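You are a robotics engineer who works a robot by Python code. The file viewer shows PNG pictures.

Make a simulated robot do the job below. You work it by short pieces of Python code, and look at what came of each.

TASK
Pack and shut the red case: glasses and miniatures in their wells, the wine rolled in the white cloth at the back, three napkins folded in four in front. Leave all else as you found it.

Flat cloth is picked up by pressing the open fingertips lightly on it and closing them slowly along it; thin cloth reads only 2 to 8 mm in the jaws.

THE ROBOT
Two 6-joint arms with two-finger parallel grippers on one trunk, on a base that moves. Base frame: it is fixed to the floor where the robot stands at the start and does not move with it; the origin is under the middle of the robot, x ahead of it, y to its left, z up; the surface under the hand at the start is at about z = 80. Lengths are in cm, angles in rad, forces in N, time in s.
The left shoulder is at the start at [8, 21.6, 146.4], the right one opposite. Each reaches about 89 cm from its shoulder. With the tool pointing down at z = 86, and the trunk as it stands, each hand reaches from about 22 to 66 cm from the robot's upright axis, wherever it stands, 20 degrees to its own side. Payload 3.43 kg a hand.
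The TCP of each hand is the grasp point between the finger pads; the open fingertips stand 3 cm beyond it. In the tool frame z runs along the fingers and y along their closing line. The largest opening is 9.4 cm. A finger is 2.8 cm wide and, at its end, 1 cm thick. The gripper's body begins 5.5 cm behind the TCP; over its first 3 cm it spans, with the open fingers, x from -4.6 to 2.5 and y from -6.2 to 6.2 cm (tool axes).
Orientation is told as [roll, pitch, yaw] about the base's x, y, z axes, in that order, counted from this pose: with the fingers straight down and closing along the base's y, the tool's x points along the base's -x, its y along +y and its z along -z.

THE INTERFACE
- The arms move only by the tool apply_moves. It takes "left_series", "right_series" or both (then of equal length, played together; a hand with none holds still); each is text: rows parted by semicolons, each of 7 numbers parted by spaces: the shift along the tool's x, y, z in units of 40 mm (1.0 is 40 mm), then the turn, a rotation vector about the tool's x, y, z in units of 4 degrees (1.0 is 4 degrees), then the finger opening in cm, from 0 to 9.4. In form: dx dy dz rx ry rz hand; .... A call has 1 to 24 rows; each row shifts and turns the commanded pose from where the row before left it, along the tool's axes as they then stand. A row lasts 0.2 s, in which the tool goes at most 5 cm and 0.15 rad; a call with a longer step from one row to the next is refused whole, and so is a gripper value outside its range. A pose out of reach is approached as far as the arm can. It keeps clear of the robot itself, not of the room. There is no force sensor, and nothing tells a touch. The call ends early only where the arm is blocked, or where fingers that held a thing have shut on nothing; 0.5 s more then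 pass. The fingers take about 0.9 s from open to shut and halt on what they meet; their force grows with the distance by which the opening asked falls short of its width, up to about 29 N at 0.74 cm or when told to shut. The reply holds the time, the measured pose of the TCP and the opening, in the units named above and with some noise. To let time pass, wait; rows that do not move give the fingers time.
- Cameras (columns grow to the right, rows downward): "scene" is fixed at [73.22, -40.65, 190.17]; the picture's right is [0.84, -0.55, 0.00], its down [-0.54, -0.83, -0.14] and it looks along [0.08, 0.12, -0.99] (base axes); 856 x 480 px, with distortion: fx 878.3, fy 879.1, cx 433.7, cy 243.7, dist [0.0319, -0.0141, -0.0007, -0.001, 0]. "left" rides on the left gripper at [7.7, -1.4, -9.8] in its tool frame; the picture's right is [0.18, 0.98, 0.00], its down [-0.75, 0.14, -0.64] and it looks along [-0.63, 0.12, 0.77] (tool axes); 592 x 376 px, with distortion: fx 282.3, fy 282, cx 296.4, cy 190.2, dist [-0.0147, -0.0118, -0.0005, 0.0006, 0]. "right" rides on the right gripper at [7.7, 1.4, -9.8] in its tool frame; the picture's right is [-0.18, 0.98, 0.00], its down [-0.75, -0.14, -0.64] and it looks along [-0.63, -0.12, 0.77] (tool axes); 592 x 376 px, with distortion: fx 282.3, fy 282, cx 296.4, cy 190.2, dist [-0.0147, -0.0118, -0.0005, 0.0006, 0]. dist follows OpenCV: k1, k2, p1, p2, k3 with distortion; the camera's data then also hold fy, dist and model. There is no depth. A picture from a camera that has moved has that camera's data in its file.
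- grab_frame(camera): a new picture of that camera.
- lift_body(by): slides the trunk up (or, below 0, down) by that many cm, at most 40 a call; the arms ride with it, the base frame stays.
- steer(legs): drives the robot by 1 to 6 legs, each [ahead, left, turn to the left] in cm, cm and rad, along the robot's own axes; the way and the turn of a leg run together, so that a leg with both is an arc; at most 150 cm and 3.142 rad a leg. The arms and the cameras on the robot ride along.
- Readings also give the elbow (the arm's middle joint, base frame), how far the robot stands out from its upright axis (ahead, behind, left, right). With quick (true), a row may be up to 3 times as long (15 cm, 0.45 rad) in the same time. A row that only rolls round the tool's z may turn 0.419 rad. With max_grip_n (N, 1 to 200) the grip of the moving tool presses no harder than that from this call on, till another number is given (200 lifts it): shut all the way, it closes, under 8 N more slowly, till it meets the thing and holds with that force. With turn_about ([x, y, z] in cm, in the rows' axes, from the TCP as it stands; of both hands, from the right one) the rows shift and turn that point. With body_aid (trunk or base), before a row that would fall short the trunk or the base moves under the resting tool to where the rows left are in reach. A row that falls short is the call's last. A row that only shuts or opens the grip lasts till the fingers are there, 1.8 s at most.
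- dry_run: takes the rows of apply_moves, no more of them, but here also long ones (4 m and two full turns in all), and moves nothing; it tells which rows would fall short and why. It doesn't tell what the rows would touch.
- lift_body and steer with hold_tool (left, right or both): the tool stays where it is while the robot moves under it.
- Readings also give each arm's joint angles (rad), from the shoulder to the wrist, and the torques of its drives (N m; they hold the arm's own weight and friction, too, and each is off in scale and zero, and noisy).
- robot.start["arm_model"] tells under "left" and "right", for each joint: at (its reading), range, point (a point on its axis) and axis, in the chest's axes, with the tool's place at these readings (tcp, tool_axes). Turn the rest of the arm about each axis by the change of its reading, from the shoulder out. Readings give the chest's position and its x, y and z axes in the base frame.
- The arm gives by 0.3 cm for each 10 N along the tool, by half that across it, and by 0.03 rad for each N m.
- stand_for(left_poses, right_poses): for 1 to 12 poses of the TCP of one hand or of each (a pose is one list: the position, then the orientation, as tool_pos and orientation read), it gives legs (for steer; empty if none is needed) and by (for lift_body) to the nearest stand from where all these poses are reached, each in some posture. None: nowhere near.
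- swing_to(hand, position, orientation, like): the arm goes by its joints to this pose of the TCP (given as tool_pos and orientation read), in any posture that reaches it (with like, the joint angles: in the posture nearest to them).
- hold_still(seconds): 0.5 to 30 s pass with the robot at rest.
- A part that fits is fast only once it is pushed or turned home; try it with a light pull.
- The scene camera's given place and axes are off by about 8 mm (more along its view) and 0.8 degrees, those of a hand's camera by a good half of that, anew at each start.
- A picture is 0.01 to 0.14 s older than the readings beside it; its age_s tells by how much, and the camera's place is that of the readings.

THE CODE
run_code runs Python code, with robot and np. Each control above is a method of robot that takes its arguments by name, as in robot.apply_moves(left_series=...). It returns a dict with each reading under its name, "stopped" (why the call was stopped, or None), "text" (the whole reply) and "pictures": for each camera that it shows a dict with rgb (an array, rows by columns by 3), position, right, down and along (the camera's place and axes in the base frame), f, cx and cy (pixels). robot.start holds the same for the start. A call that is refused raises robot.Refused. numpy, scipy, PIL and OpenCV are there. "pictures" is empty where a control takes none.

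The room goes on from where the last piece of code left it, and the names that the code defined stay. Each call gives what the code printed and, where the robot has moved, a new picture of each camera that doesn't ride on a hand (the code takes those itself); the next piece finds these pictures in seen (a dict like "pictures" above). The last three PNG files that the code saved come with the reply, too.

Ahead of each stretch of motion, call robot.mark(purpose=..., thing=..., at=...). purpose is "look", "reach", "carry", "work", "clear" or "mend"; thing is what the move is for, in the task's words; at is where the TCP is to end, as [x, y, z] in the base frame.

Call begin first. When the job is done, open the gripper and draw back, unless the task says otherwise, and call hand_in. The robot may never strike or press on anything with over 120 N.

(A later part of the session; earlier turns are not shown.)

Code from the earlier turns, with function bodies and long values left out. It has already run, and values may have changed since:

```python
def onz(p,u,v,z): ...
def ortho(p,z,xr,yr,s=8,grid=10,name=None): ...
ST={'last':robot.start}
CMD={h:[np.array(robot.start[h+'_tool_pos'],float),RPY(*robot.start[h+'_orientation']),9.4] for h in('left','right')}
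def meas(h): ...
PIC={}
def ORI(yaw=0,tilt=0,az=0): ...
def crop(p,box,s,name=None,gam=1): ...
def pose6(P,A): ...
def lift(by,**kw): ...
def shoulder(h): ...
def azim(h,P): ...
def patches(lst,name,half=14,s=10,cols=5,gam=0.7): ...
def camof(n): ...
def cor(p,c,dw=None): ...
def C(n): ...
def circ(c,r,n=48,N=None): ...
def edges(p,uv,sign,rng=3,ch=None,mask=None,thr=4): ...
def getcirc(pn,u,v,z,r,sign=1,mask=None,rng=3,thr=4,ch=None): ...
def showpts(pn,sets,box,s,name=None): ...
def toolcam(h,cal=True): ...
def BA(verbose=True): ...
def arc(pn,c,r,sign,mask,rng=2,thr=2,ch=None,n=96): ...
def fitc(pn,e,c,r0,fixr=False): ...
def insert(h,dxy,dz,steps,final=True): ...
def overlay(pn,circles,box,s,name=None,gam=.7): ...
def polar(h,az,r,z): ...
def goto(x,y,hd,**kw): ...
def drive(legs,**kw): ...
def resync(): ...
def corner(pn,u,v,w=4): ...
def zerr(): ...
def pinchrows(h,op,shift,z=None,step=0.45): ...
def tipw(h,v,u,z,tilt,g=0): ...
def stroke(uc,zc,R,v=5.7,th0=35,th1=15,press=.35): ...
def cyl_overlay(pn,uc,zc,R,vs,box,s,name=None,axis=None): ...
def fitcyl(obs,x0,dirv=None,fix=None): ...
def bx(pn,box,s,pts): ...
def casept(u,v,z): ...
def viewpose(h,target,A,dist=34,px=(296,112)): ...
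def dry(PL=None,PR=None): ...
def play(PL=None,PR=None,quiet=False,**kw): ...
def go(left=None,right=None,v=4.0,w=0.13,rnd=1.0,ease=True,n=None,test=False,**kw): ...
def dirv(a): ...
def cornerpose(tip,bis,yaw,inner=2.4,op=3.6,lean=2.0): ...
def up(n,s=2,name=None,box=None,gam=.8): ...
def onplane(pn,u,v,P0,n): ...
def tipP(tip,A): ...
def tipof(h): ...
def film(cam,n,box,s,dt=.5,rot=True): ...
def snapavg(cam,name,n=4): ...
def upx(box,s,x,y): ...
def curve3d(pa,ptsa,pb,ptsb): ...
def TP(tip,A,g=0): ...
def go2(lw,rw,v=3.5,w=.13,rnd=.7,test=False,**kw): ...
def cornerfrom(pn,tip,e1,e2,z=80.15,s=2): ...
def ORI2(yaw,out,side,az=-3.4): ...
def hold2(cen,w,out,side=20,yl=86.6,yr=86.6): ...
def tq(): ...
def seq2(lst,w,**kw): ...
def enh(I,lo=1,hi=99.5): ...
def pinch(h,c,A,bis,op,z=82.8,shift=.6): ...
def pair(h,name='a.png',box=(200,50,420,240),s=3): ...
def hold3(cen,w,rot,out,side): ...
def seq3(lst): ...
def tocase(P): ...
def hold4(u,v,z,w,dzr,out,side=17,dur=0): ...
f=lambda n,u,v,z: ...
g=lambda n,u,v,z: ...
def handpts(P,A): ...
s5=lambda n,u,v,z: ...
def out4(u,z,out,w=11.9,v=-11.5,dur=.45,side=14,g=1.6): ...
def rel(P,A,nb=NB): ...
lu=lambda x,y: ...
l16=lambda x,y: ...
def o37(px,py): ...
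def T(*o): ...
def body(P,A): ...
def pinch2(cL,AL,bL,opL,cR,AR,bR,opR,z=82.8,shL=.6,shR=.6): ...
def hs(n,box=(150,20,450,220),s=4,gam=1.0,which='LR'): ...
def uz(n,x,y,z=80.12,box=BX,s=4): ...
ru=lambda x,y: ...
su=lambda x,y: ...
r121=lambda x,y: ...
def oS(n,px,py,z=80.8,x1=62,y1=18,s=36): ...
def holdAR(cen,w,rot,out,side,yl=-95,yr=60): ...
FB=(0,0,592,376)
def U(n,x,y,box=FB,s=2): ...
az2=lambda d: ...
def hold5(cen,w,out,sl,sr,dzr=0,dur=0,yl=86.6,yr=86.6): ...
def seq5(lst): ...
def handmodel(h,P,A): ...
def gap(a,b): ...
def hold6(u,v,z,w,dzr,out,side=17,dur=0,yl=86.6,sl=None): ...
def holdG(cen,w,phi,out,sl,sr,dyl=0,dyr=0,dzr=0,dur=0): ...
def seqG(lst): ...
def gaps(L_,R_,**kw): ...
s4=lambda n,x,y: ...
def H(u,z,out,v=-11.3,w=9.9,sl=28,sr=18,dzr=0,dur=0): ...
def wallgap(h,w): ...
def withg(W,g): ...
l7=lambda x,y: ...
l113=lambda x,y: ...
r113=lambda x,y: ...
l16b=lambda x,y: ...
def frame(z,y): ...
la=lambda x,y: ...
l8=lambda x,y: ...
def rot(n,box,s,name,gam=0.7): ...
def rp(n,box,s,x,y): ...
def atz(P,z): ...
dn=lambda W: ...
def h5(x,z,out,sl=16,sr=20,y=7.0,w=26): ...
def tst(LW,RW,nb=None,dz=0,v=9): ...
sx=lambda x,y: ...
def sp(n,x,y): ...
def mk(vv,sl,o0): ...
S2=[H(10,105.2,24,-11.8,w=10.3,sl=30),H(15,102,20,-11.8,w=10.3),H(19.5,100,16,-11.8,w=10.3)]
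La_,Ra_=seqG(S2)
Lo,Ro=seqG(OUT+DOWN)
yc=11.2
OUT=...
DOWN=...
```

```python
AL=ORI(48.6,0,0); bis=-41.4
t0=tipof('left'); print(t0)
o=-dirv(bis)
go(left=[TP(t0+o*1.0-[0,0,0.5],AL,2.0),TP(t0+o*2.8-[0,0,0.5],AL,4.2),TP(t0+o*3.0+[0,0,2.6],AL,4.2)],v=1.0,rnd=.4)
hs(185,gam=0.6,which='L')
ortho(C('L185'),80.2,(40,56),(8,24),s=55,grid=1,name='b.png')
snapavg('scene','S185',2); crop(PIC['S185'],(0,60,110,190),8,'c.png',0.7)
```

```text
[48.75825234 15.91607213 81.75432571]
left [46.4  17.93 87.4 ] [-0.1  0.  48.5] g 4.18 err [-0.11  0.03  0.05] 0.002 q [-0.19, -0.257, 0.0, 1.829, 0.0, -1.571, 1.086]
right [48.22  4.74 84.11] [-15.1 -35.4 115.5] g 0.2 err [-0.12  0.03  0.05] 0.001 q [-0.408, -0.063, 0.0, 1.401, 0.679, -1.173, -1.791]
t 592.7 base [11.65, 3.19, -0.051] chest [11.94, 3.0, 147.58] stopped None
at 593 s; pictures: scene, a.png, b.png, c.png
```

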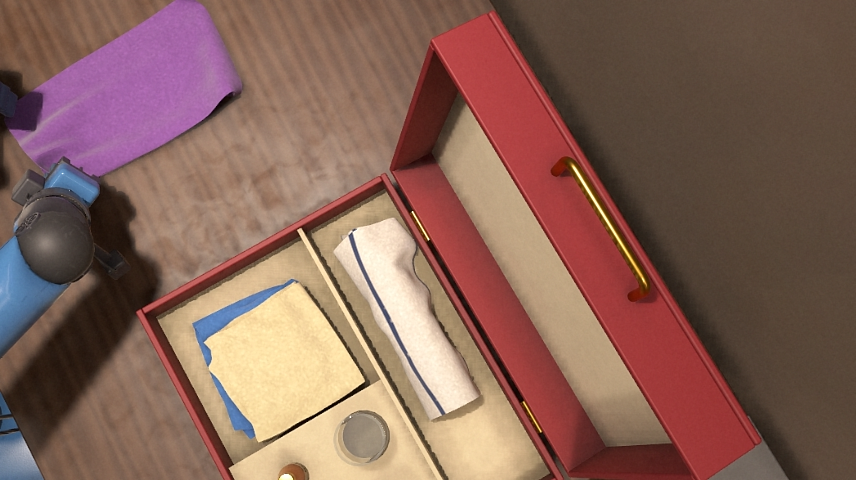

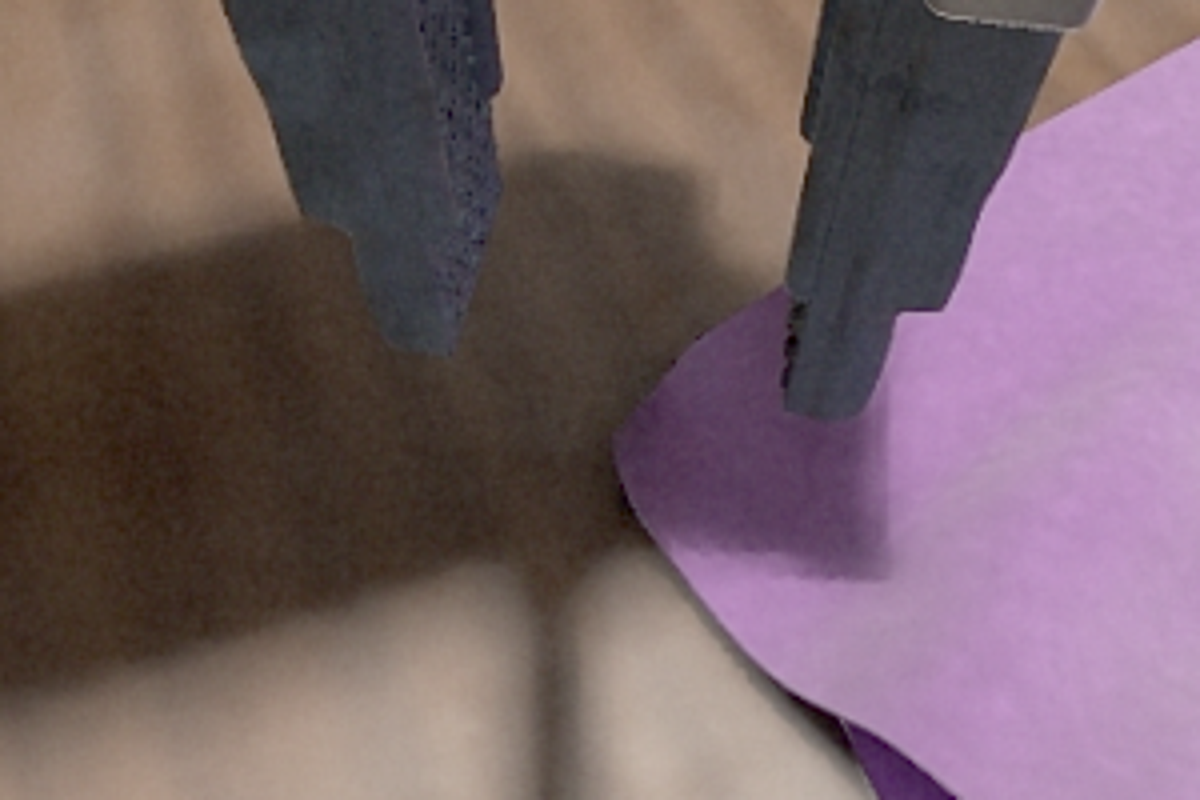

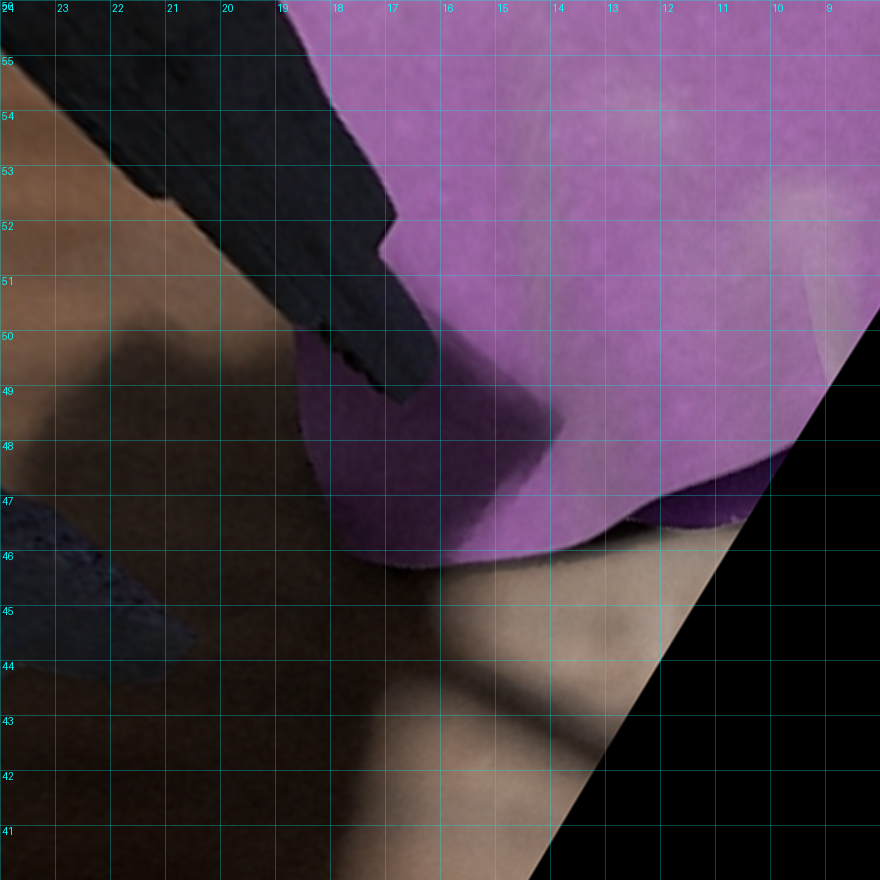

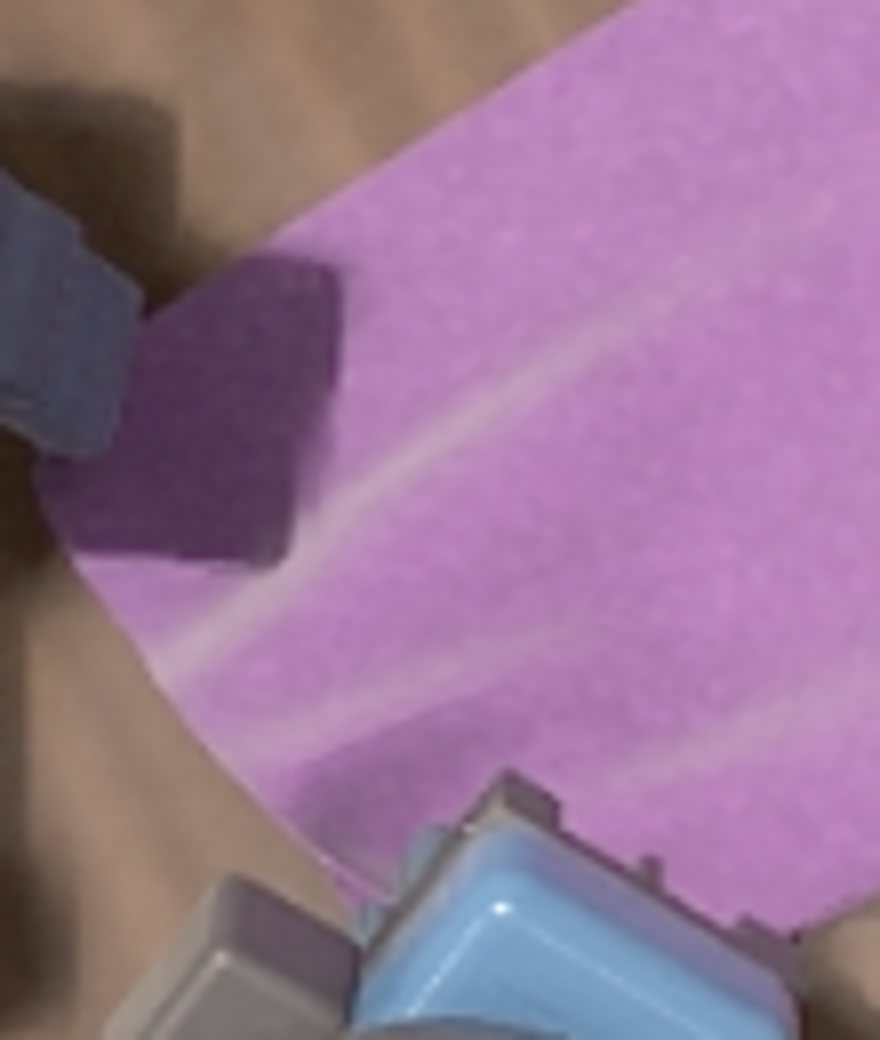

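```python
PLp,ALp=cornerpose(np.array([45.5,18.75]),bis,48.6,2.9,4.2,2)
robot.mark(purpose='mend',thing='purple napkin: top corner alone',at=[float(PLp[0]),float(PLp[1]),82.8])
go(left=[(atz(PLp,84.0),ALp,4.2)],v=2.0,quiet=True)
go(left=[(atz(PLp,82.85),ALp,4.2)],v=.5)
hs(186,gam=0.55,which='L')
```

```text
left [45.89 18.32 83.1 ] [-2.1 -0.2 48.6] g 4.18 err [-0.13  0.03  0.25] 0.004 q [-0.168, -0.269, 0.0, 1.7, 0.016, -1.396, 1.063]
right [48.19  4.73 84.12] [-15.1 -35.4 115.5] g 0.2 err [-0.15  0.02  0.06] 0.001 q [-0.408, -0.063, 0.0, 1.4, 0.679, -1.173, -1.792]
t 594.5 base [11.65, 3.19, -0.051] chest [11.89, 2.99, 147.59] stopped None
at 595 s; pictures: scene, a.png
```

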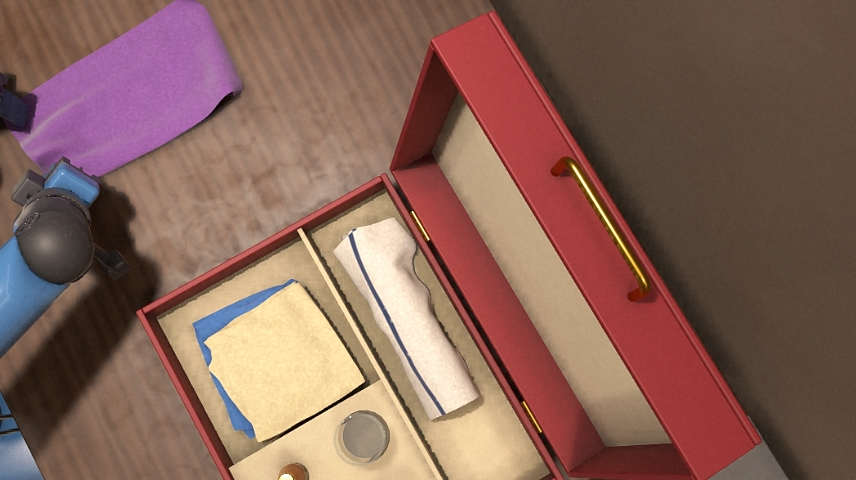

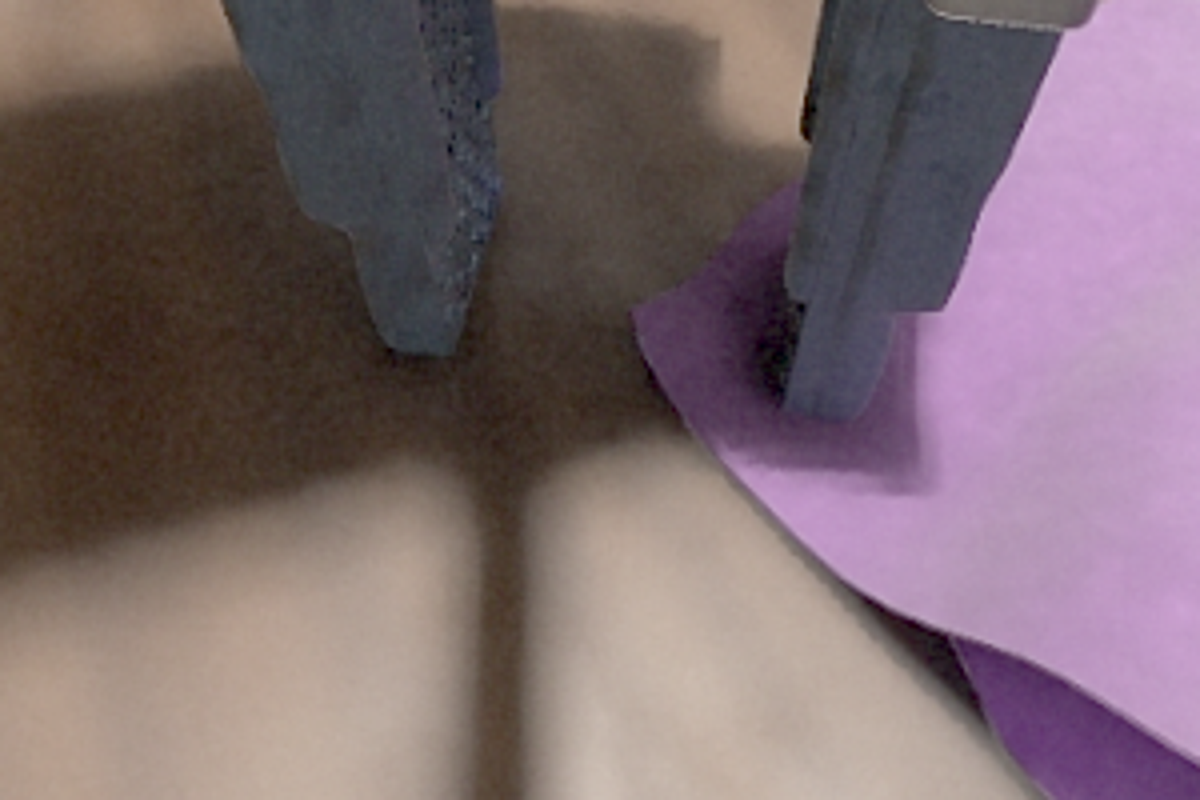

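```python
play(pinchrows('left',4.2,dirv(bis)*1.9,82.75,step=0.6),None)
hs(187,gam=0.55,which='L')
if meas('left')[2]>0.1 if len(meas('left'))>2 else ST['last']['left_grip_width']>0.1:
    P,A,_=CMD['left']
    go(left=[(P+[0,0,3.2]+dirv(bis)*1.6,A,0)],v=1.5)
    snapavg('left','L188',4); rot('L188',(200,190,420,376),5,'b.png',0.55)
    ortho(C('L188'),80.15,(41,55),(9,23),s=62,grid=1,name='c.png')
```

```text
left [47.39 17.05 83.14] [-2.4 -0.2 48.7] g 0.14 err [-0.06  0.02  0.39] 0.008 q [-0.201, -0.223, 0.0, 1.663, 0.016, -1.401, 1.098]
right [48.17  4.72 84.13] [-15.1 -35.4 115.5] g 0.2 err [-0.17  0.01  0.07] 0.001 q [-0.408, -0.063, 0.0, 1.401, 0.679, -1.173, -1.791]
t 596.6 base [11.64, 3.19, -0.051] chest [11.86, 2.98, 147.58] stopped None
left [48.55 15.97 85.98] [-2.3 -0.2 48.7] g 0.14 err [-0.1  -0.01  0.03] 0.007 q [-0.229, -0.202, 0.0, 1.737, 0.014, -1.497, 1.127]
right [48.23  4.74 84.11] [-15.1 -35.4 115.4] g 0.2 err [-0.11  0.03  0.05] 0.001 q [-0.408, -0.063, 0.0, 1.401, 0.679, -1.173, -1.791]
t 598.7 base [11.65, 3.19, -0.051] chest [11.97, 3.0, 147.58] stopped None
at 599 s; pictures: scene, a.png, b.png, c.png
```

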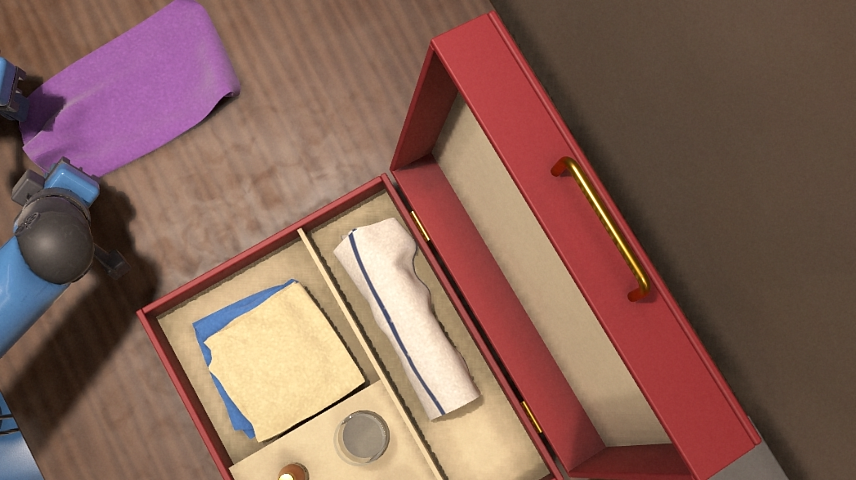

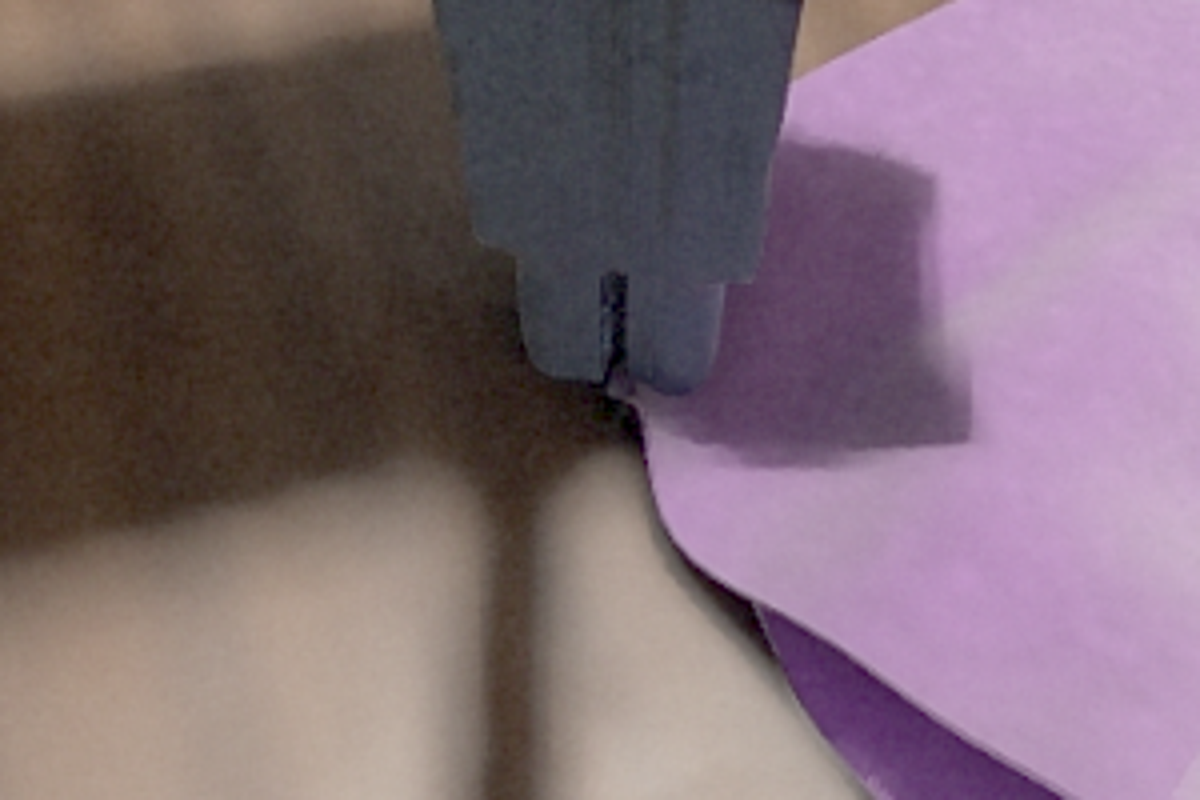

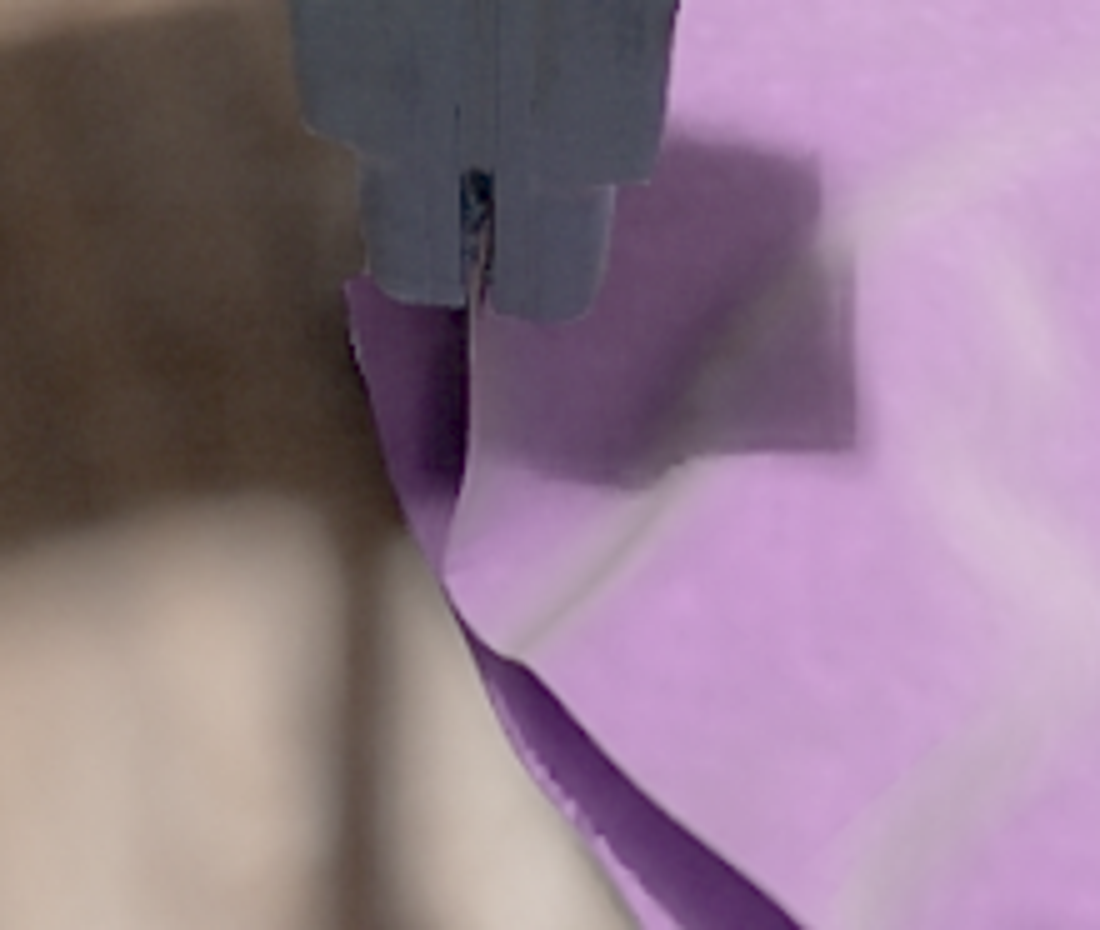

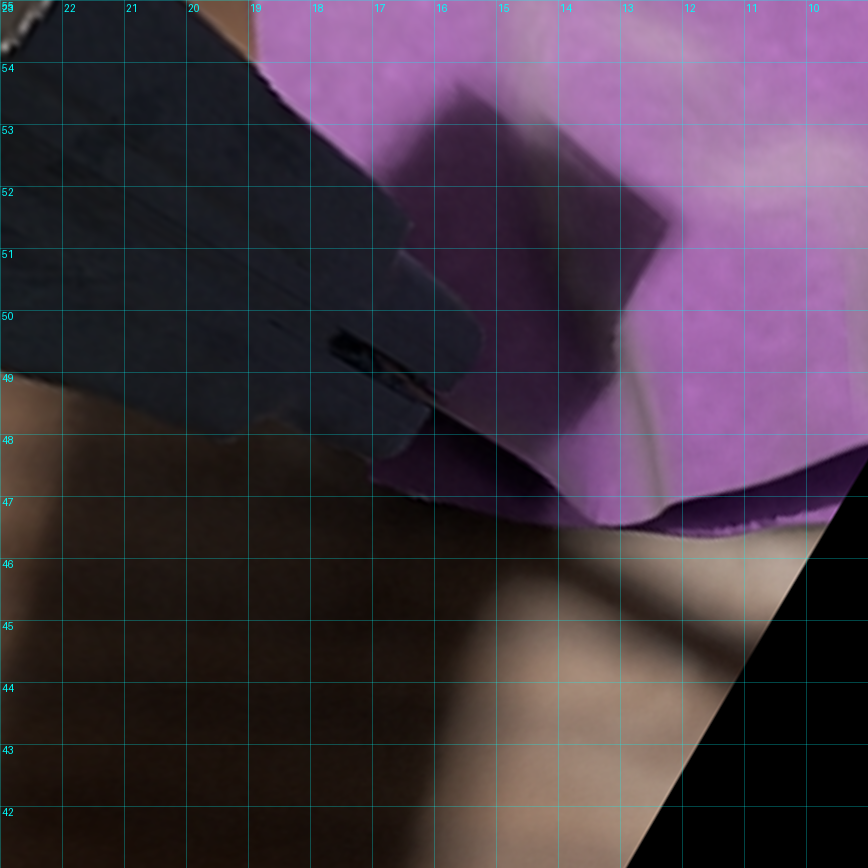

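```python
def innerpose(X,op,lean,yaw=48.6,b=bis):
    A=ORI(yaw,lean,b); e=A[:,1]*np.sign(A[:,1]@dirv(b))
    return (np.array(X,float)-3*A[:,2]-e*op/2,A,op)
X=np.array([49.3,15.75,79.95])
pre=innerpose(X+[0,0,1.1],0,-3)
print(gap(pre,tuple(CMD['right'])))
robot.mark(purpose='mend',thing='purple napkin: top corner onto the lower one, pinch both',at=[49.3,15.75,83])
go(left=[pre],v=1.5,quiet=True)
go(left=[innerpose(X,0,-4)],v=.5,quiet=True)
ops=np.arange(0.6,4.3,0.6)
rowsO=[innerpose(X,o_,-5) for o_ in ops]+[innerpose(X,4.2,-3),innerpose(X,4.2,0),innerpose(X,4.2,2)]
play(rowsO,None)
snapavg('left','L189',4); rot('L189',(200,190,420,376),5,'a.png',0.5)
ortho(C('L189'),80.3,(41,55),(9,23),s=62,grid=1,name='c.png')
```

```text
1.8
left [47.64 17.21 83.11] [-2.1 -0.3 48.6] g 4.22 err [-0.01  0.    0.24] 0.005 q [-0.195, -0.216, 0.0, 1.656, 0.014, -1.405, 1.091]
right [48.18  4.74 84.14] [-15.1 -35.4 115.5] g 0.2 err [-0.16  0.03  0.08] 0.001 q [-0.408, -0.063, 0.0, 1.401, 0.679, -1.173, -1.791]
t 603.5 base [11.64, 3.19, -0.051] chest [11.87, 3.01, 147.59] stopped None
at 604 s; pictures: scene, a.png, c.png
```

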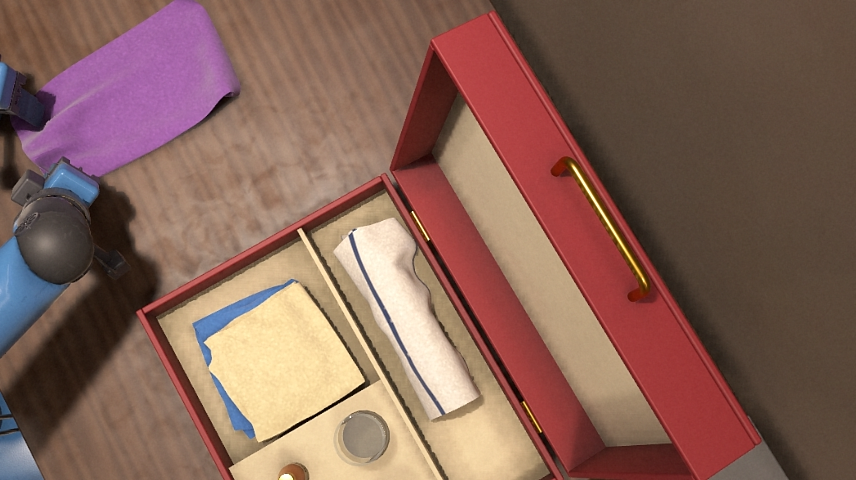

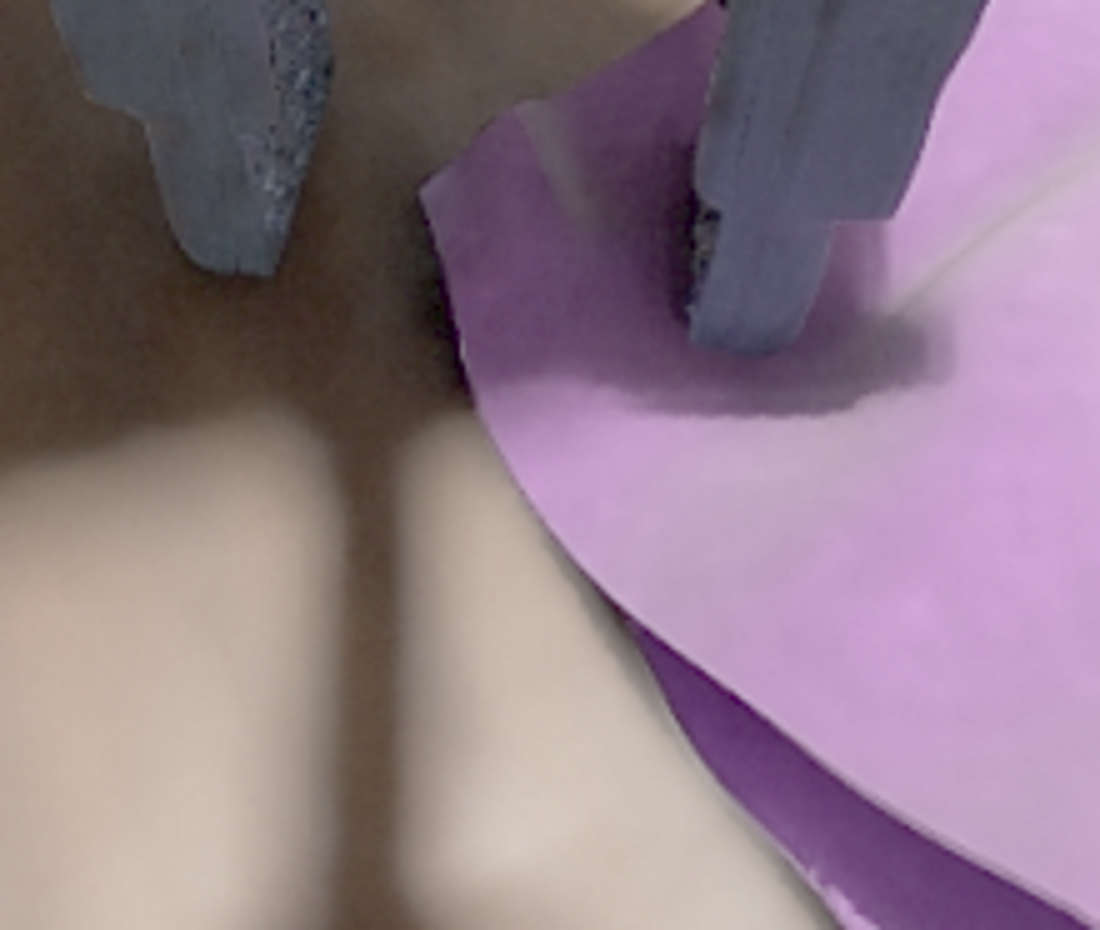

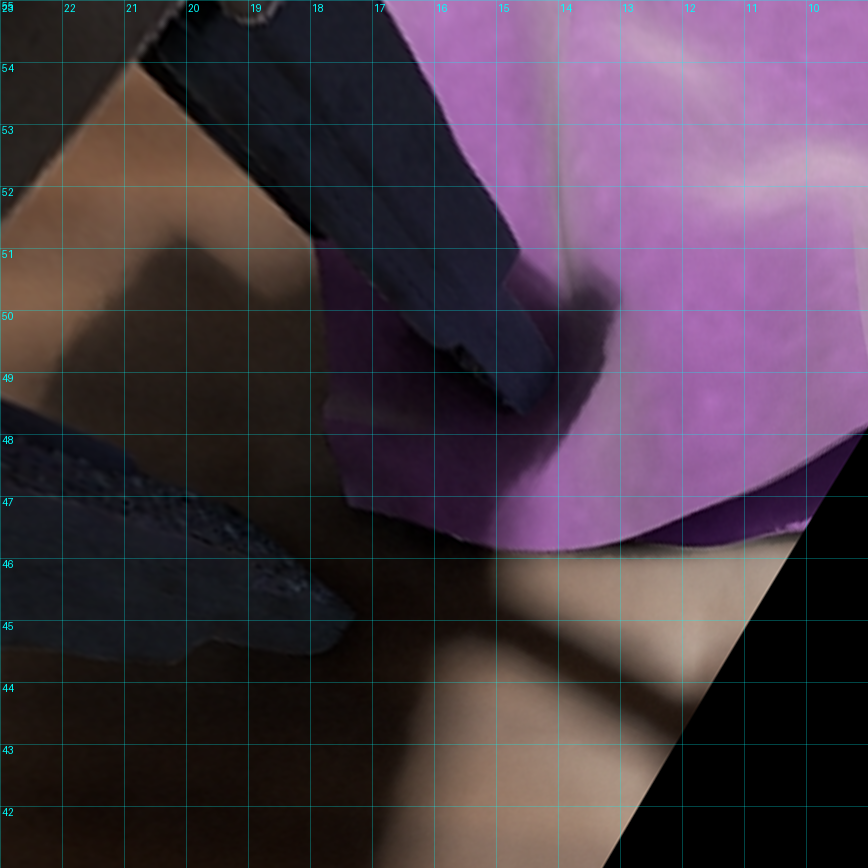

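```python
snapavg('left','L189',10)
rot('L189',(265,200,345,330),9,'a.png',0.4)
snapavg('scene','S189',4); crop(PIC['S189'],(0,85,70,175),11,'b.png',0.6)
snapavg('right','R189',4); rot('R189',(230,170,400,300),6,'c.png',0.8)
```

```text
at 604 s; pictures: a.png, b.png, c.png
```

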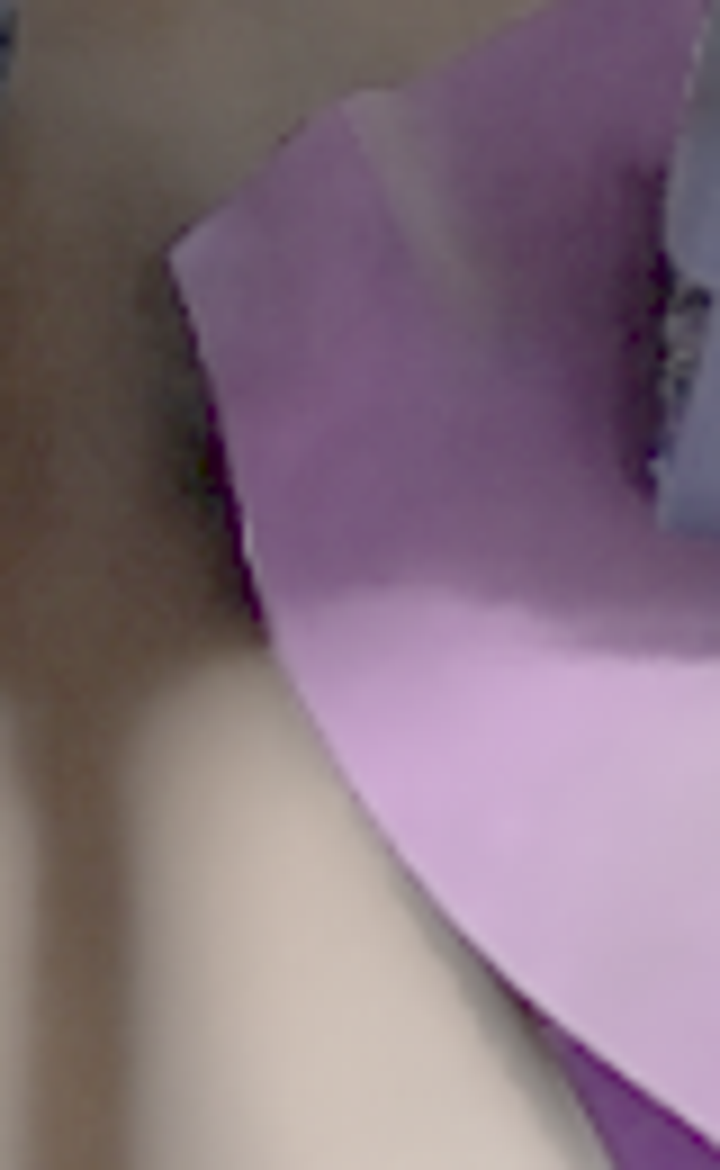

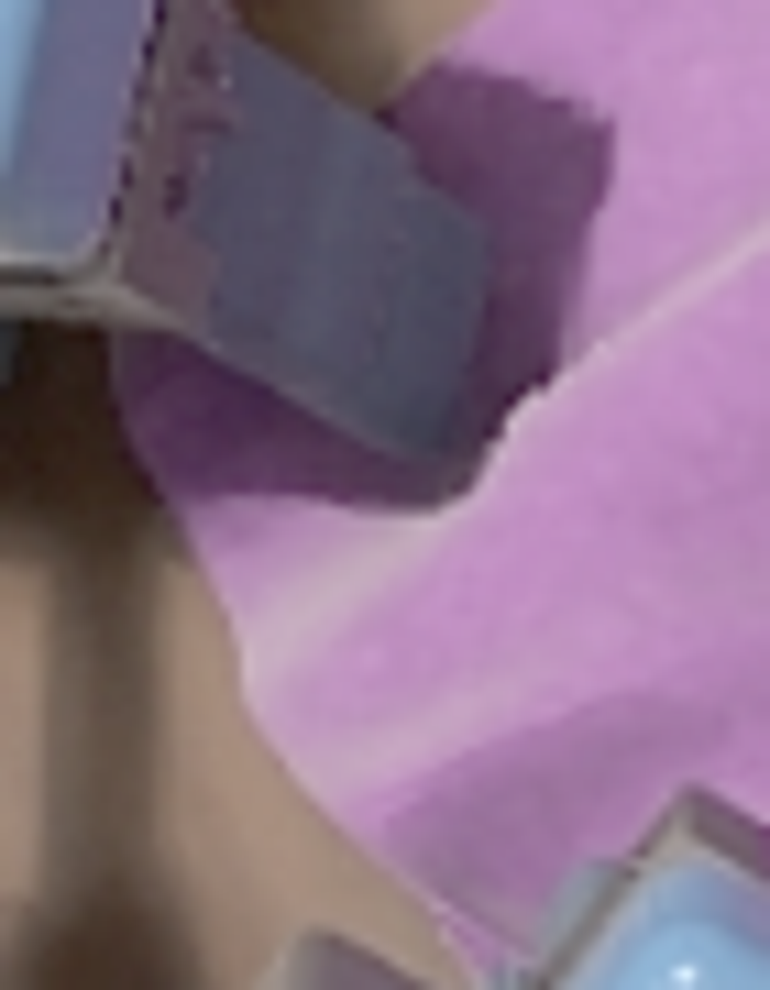

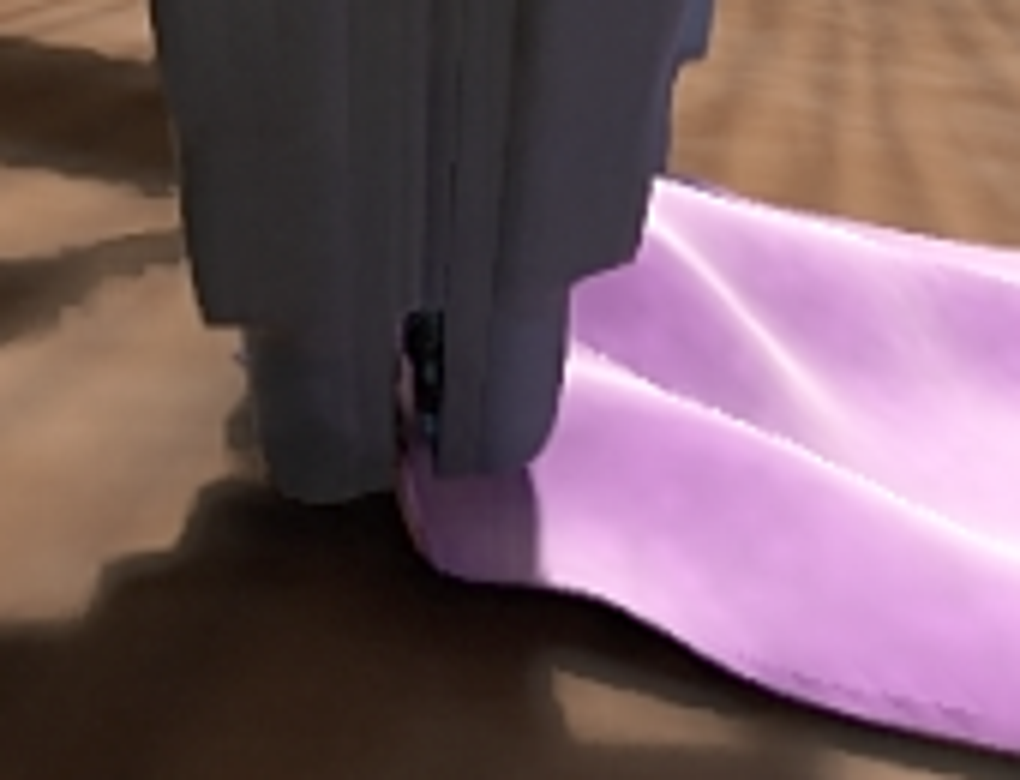

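```python
play(pinchrows('left',4.2,dirv(bis)*1.9,82.68),None)
hs(190,gam=0.5,which='L')
print(tipof('left'),tipof('right'))
```

```text
left [48.97 15.98 83.14] [-2.3 -0.4 48.6] g 0.46 err [-0.1   0.03  0.46] 0.009 q [-0.225, -0.173, 0.0, 1.618, 0.012, -1.407, 1.122]
right [48.14  4.74 84.14] [-15.2 -35.4 115.5] g 0.2 err [-0.2   0.03  0.08] 0.001 q [-0.408, -0.063, 0.0, 1.401, 0.679, -1.173, -1.792]
t 606.0 base [11.64, 3.19, -0.051] chest [11.79, 2.99, 147.59] stopped None
[49.07385102 15.91637945 80.14247312] [48.1267179   6.59238723 81.78023621]
at 606 s; pictures: scene, a.png
```

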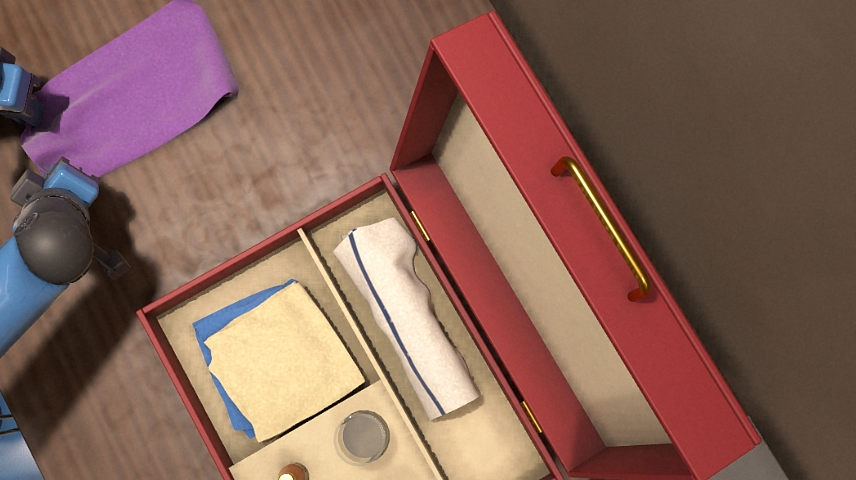

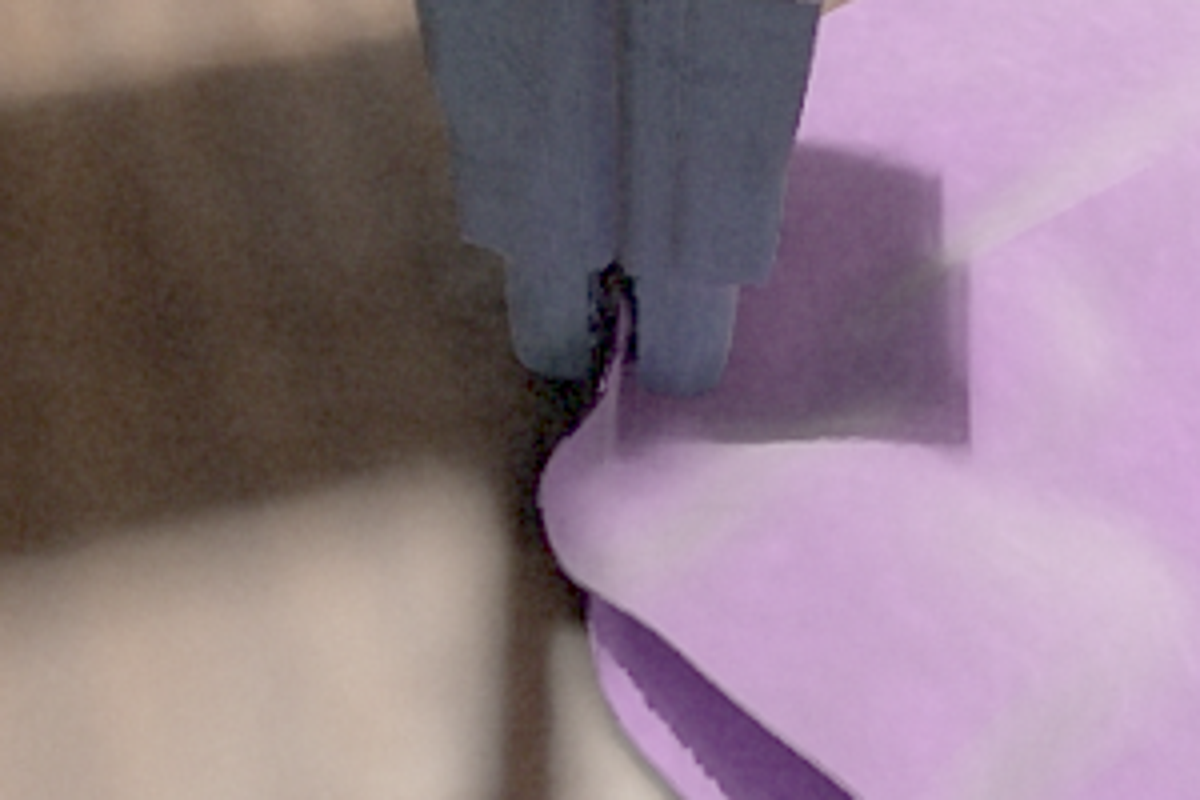

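```python
UP2=[((49.6,yc,85),9.4,86.6,-2,5,36,-32,22),((53,yc,93),9.6,86.6,6,13,31,-20,14),((56,yc-1,102),9.8,86.6,19,20,26,-8,5),((57,yc-5,110.5),9.9,86.6,31,26,21),((56,-6,114.2),10,86.6,35,28,18),H(5,114.2,35,-11.7,w=10,sl=31)]
Lu,Ru=seqG(UP2); print(min(gaps(Lu,Ru)))
if go2(Lu,Ru,v=3.4,test=True):
    robot.mark(purpose='carry',thing='purple napkin, folded in half, to the front compartment',at=[float(x) for x in casept(5,-11.7,116.5)])
    go2(Lu,Ru,v=3.4)
    snapavg('scene','S191',2)
    crop(PIC['S191'],(90,250,390,480),4,'c.png',0.8)
    hs(191,box=FB,s=2,gam=0.6,which='L')
```

```text
2.7
21 rows; tip distance [ 9.4 10. ] every row is in reach
21 rows; tip distance [ 9.4 10. ] every row is in reach
left [ 51.62 -19.7  116.33] [-39.2  24.8  67.7] g 0.2 err [-0.21  0.03  0.02] 0.004 q [-0.948, 0.241, 0.0, 2.025, -0.096, -1.478, 2.306]
right [ 50.78 -32.04 116.6 ] [-36.6 -14.5  97.1] g 0.2 err [-0.15  0.13  0.06] 0.005 q [0.696, 0.0, 0.0, 2.412, 0.702, -2.011, -1.916]
t 610.8 base [11.65, 3.19, -0.051] chest [11.95, 3.05, 147.58] stopped None
at 612 s; pictures: scene, c.png, a.png
```

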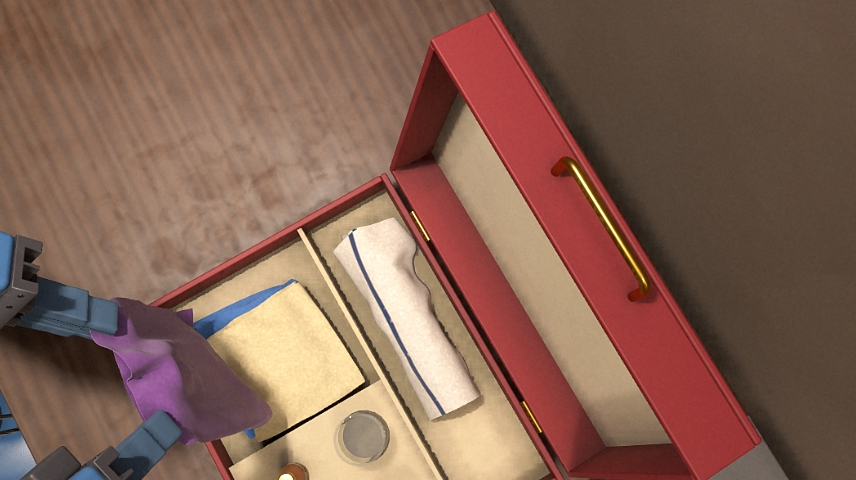

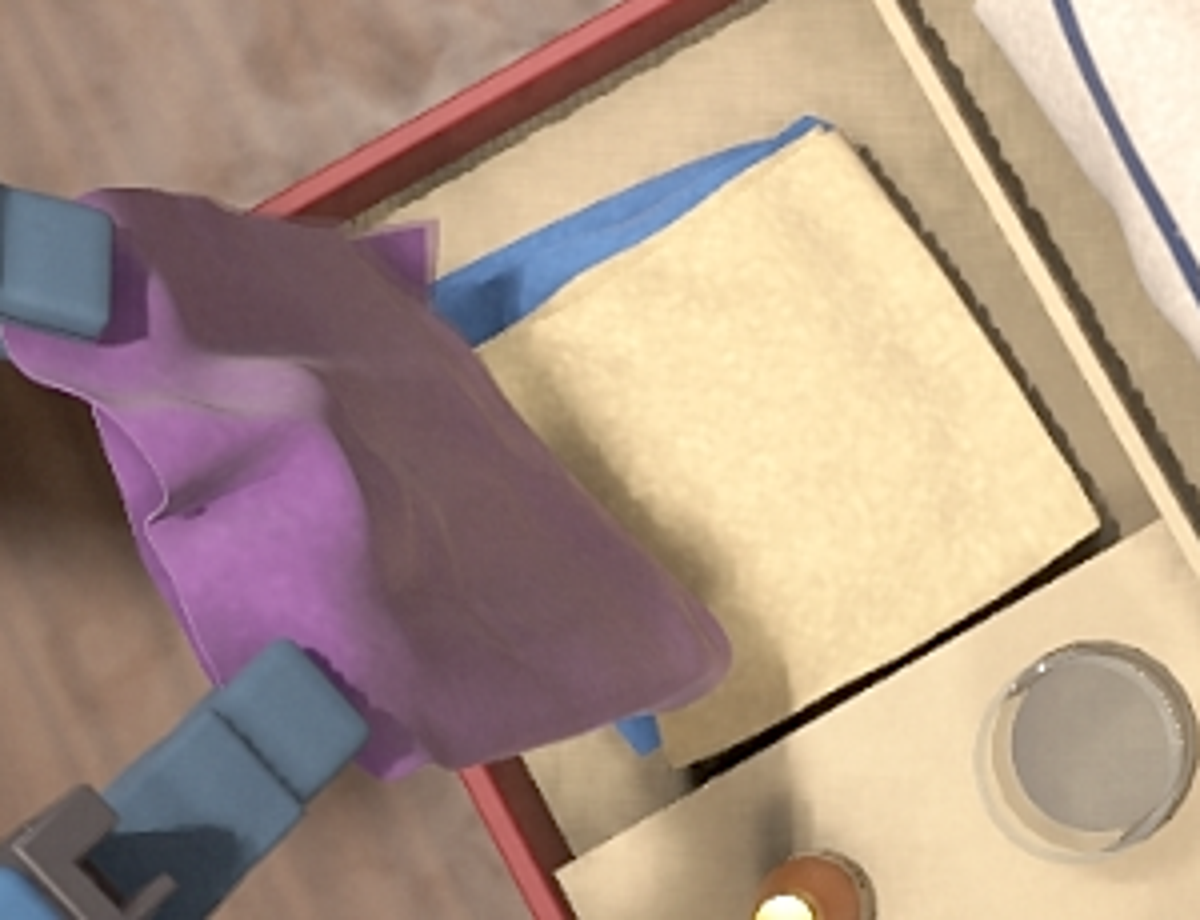

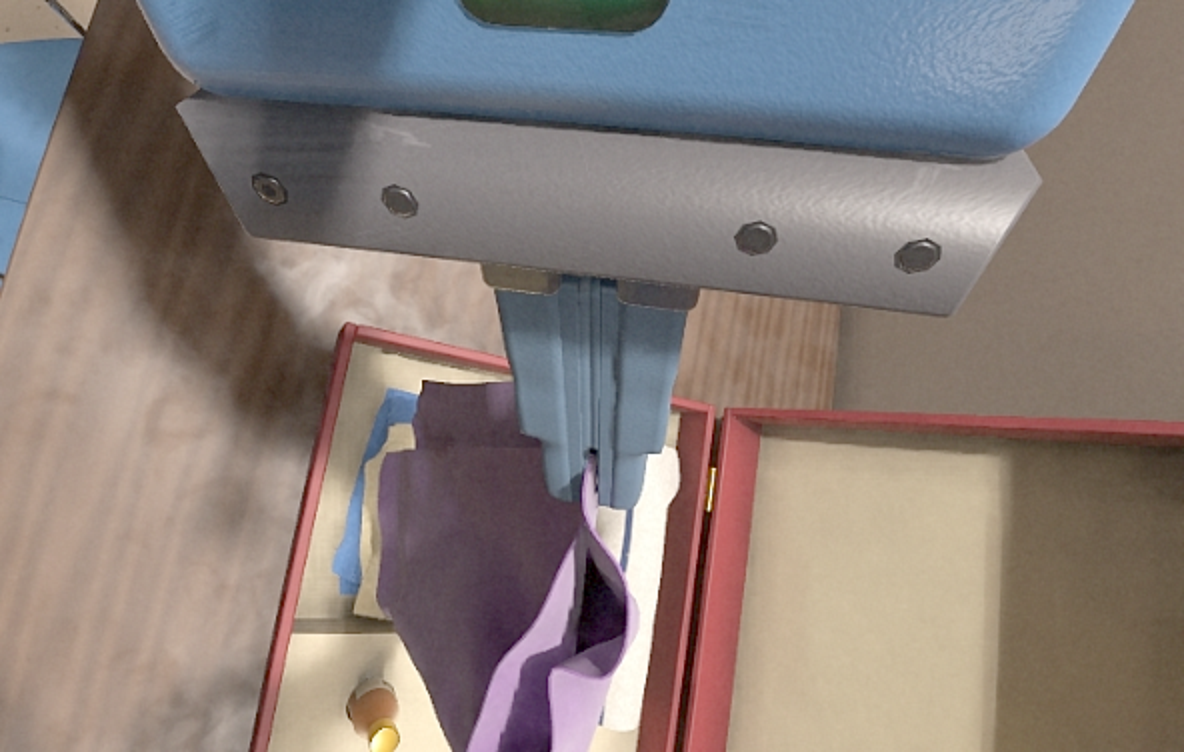

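```python
snapavg('left','L192',6); snapavg('right','R192',6); snapavg('scene','S192',4)
rot('L192',(170,170,350,376),5,'a.png',0.5)
rot('R192',(130,130,350,376),4,'b.png',0.6)
crop(PIC['S192'],(70,280,290,460),5,'c.png',0.7)
```

```text
at 612 s; pictures: a.png, b.png, c.png
```

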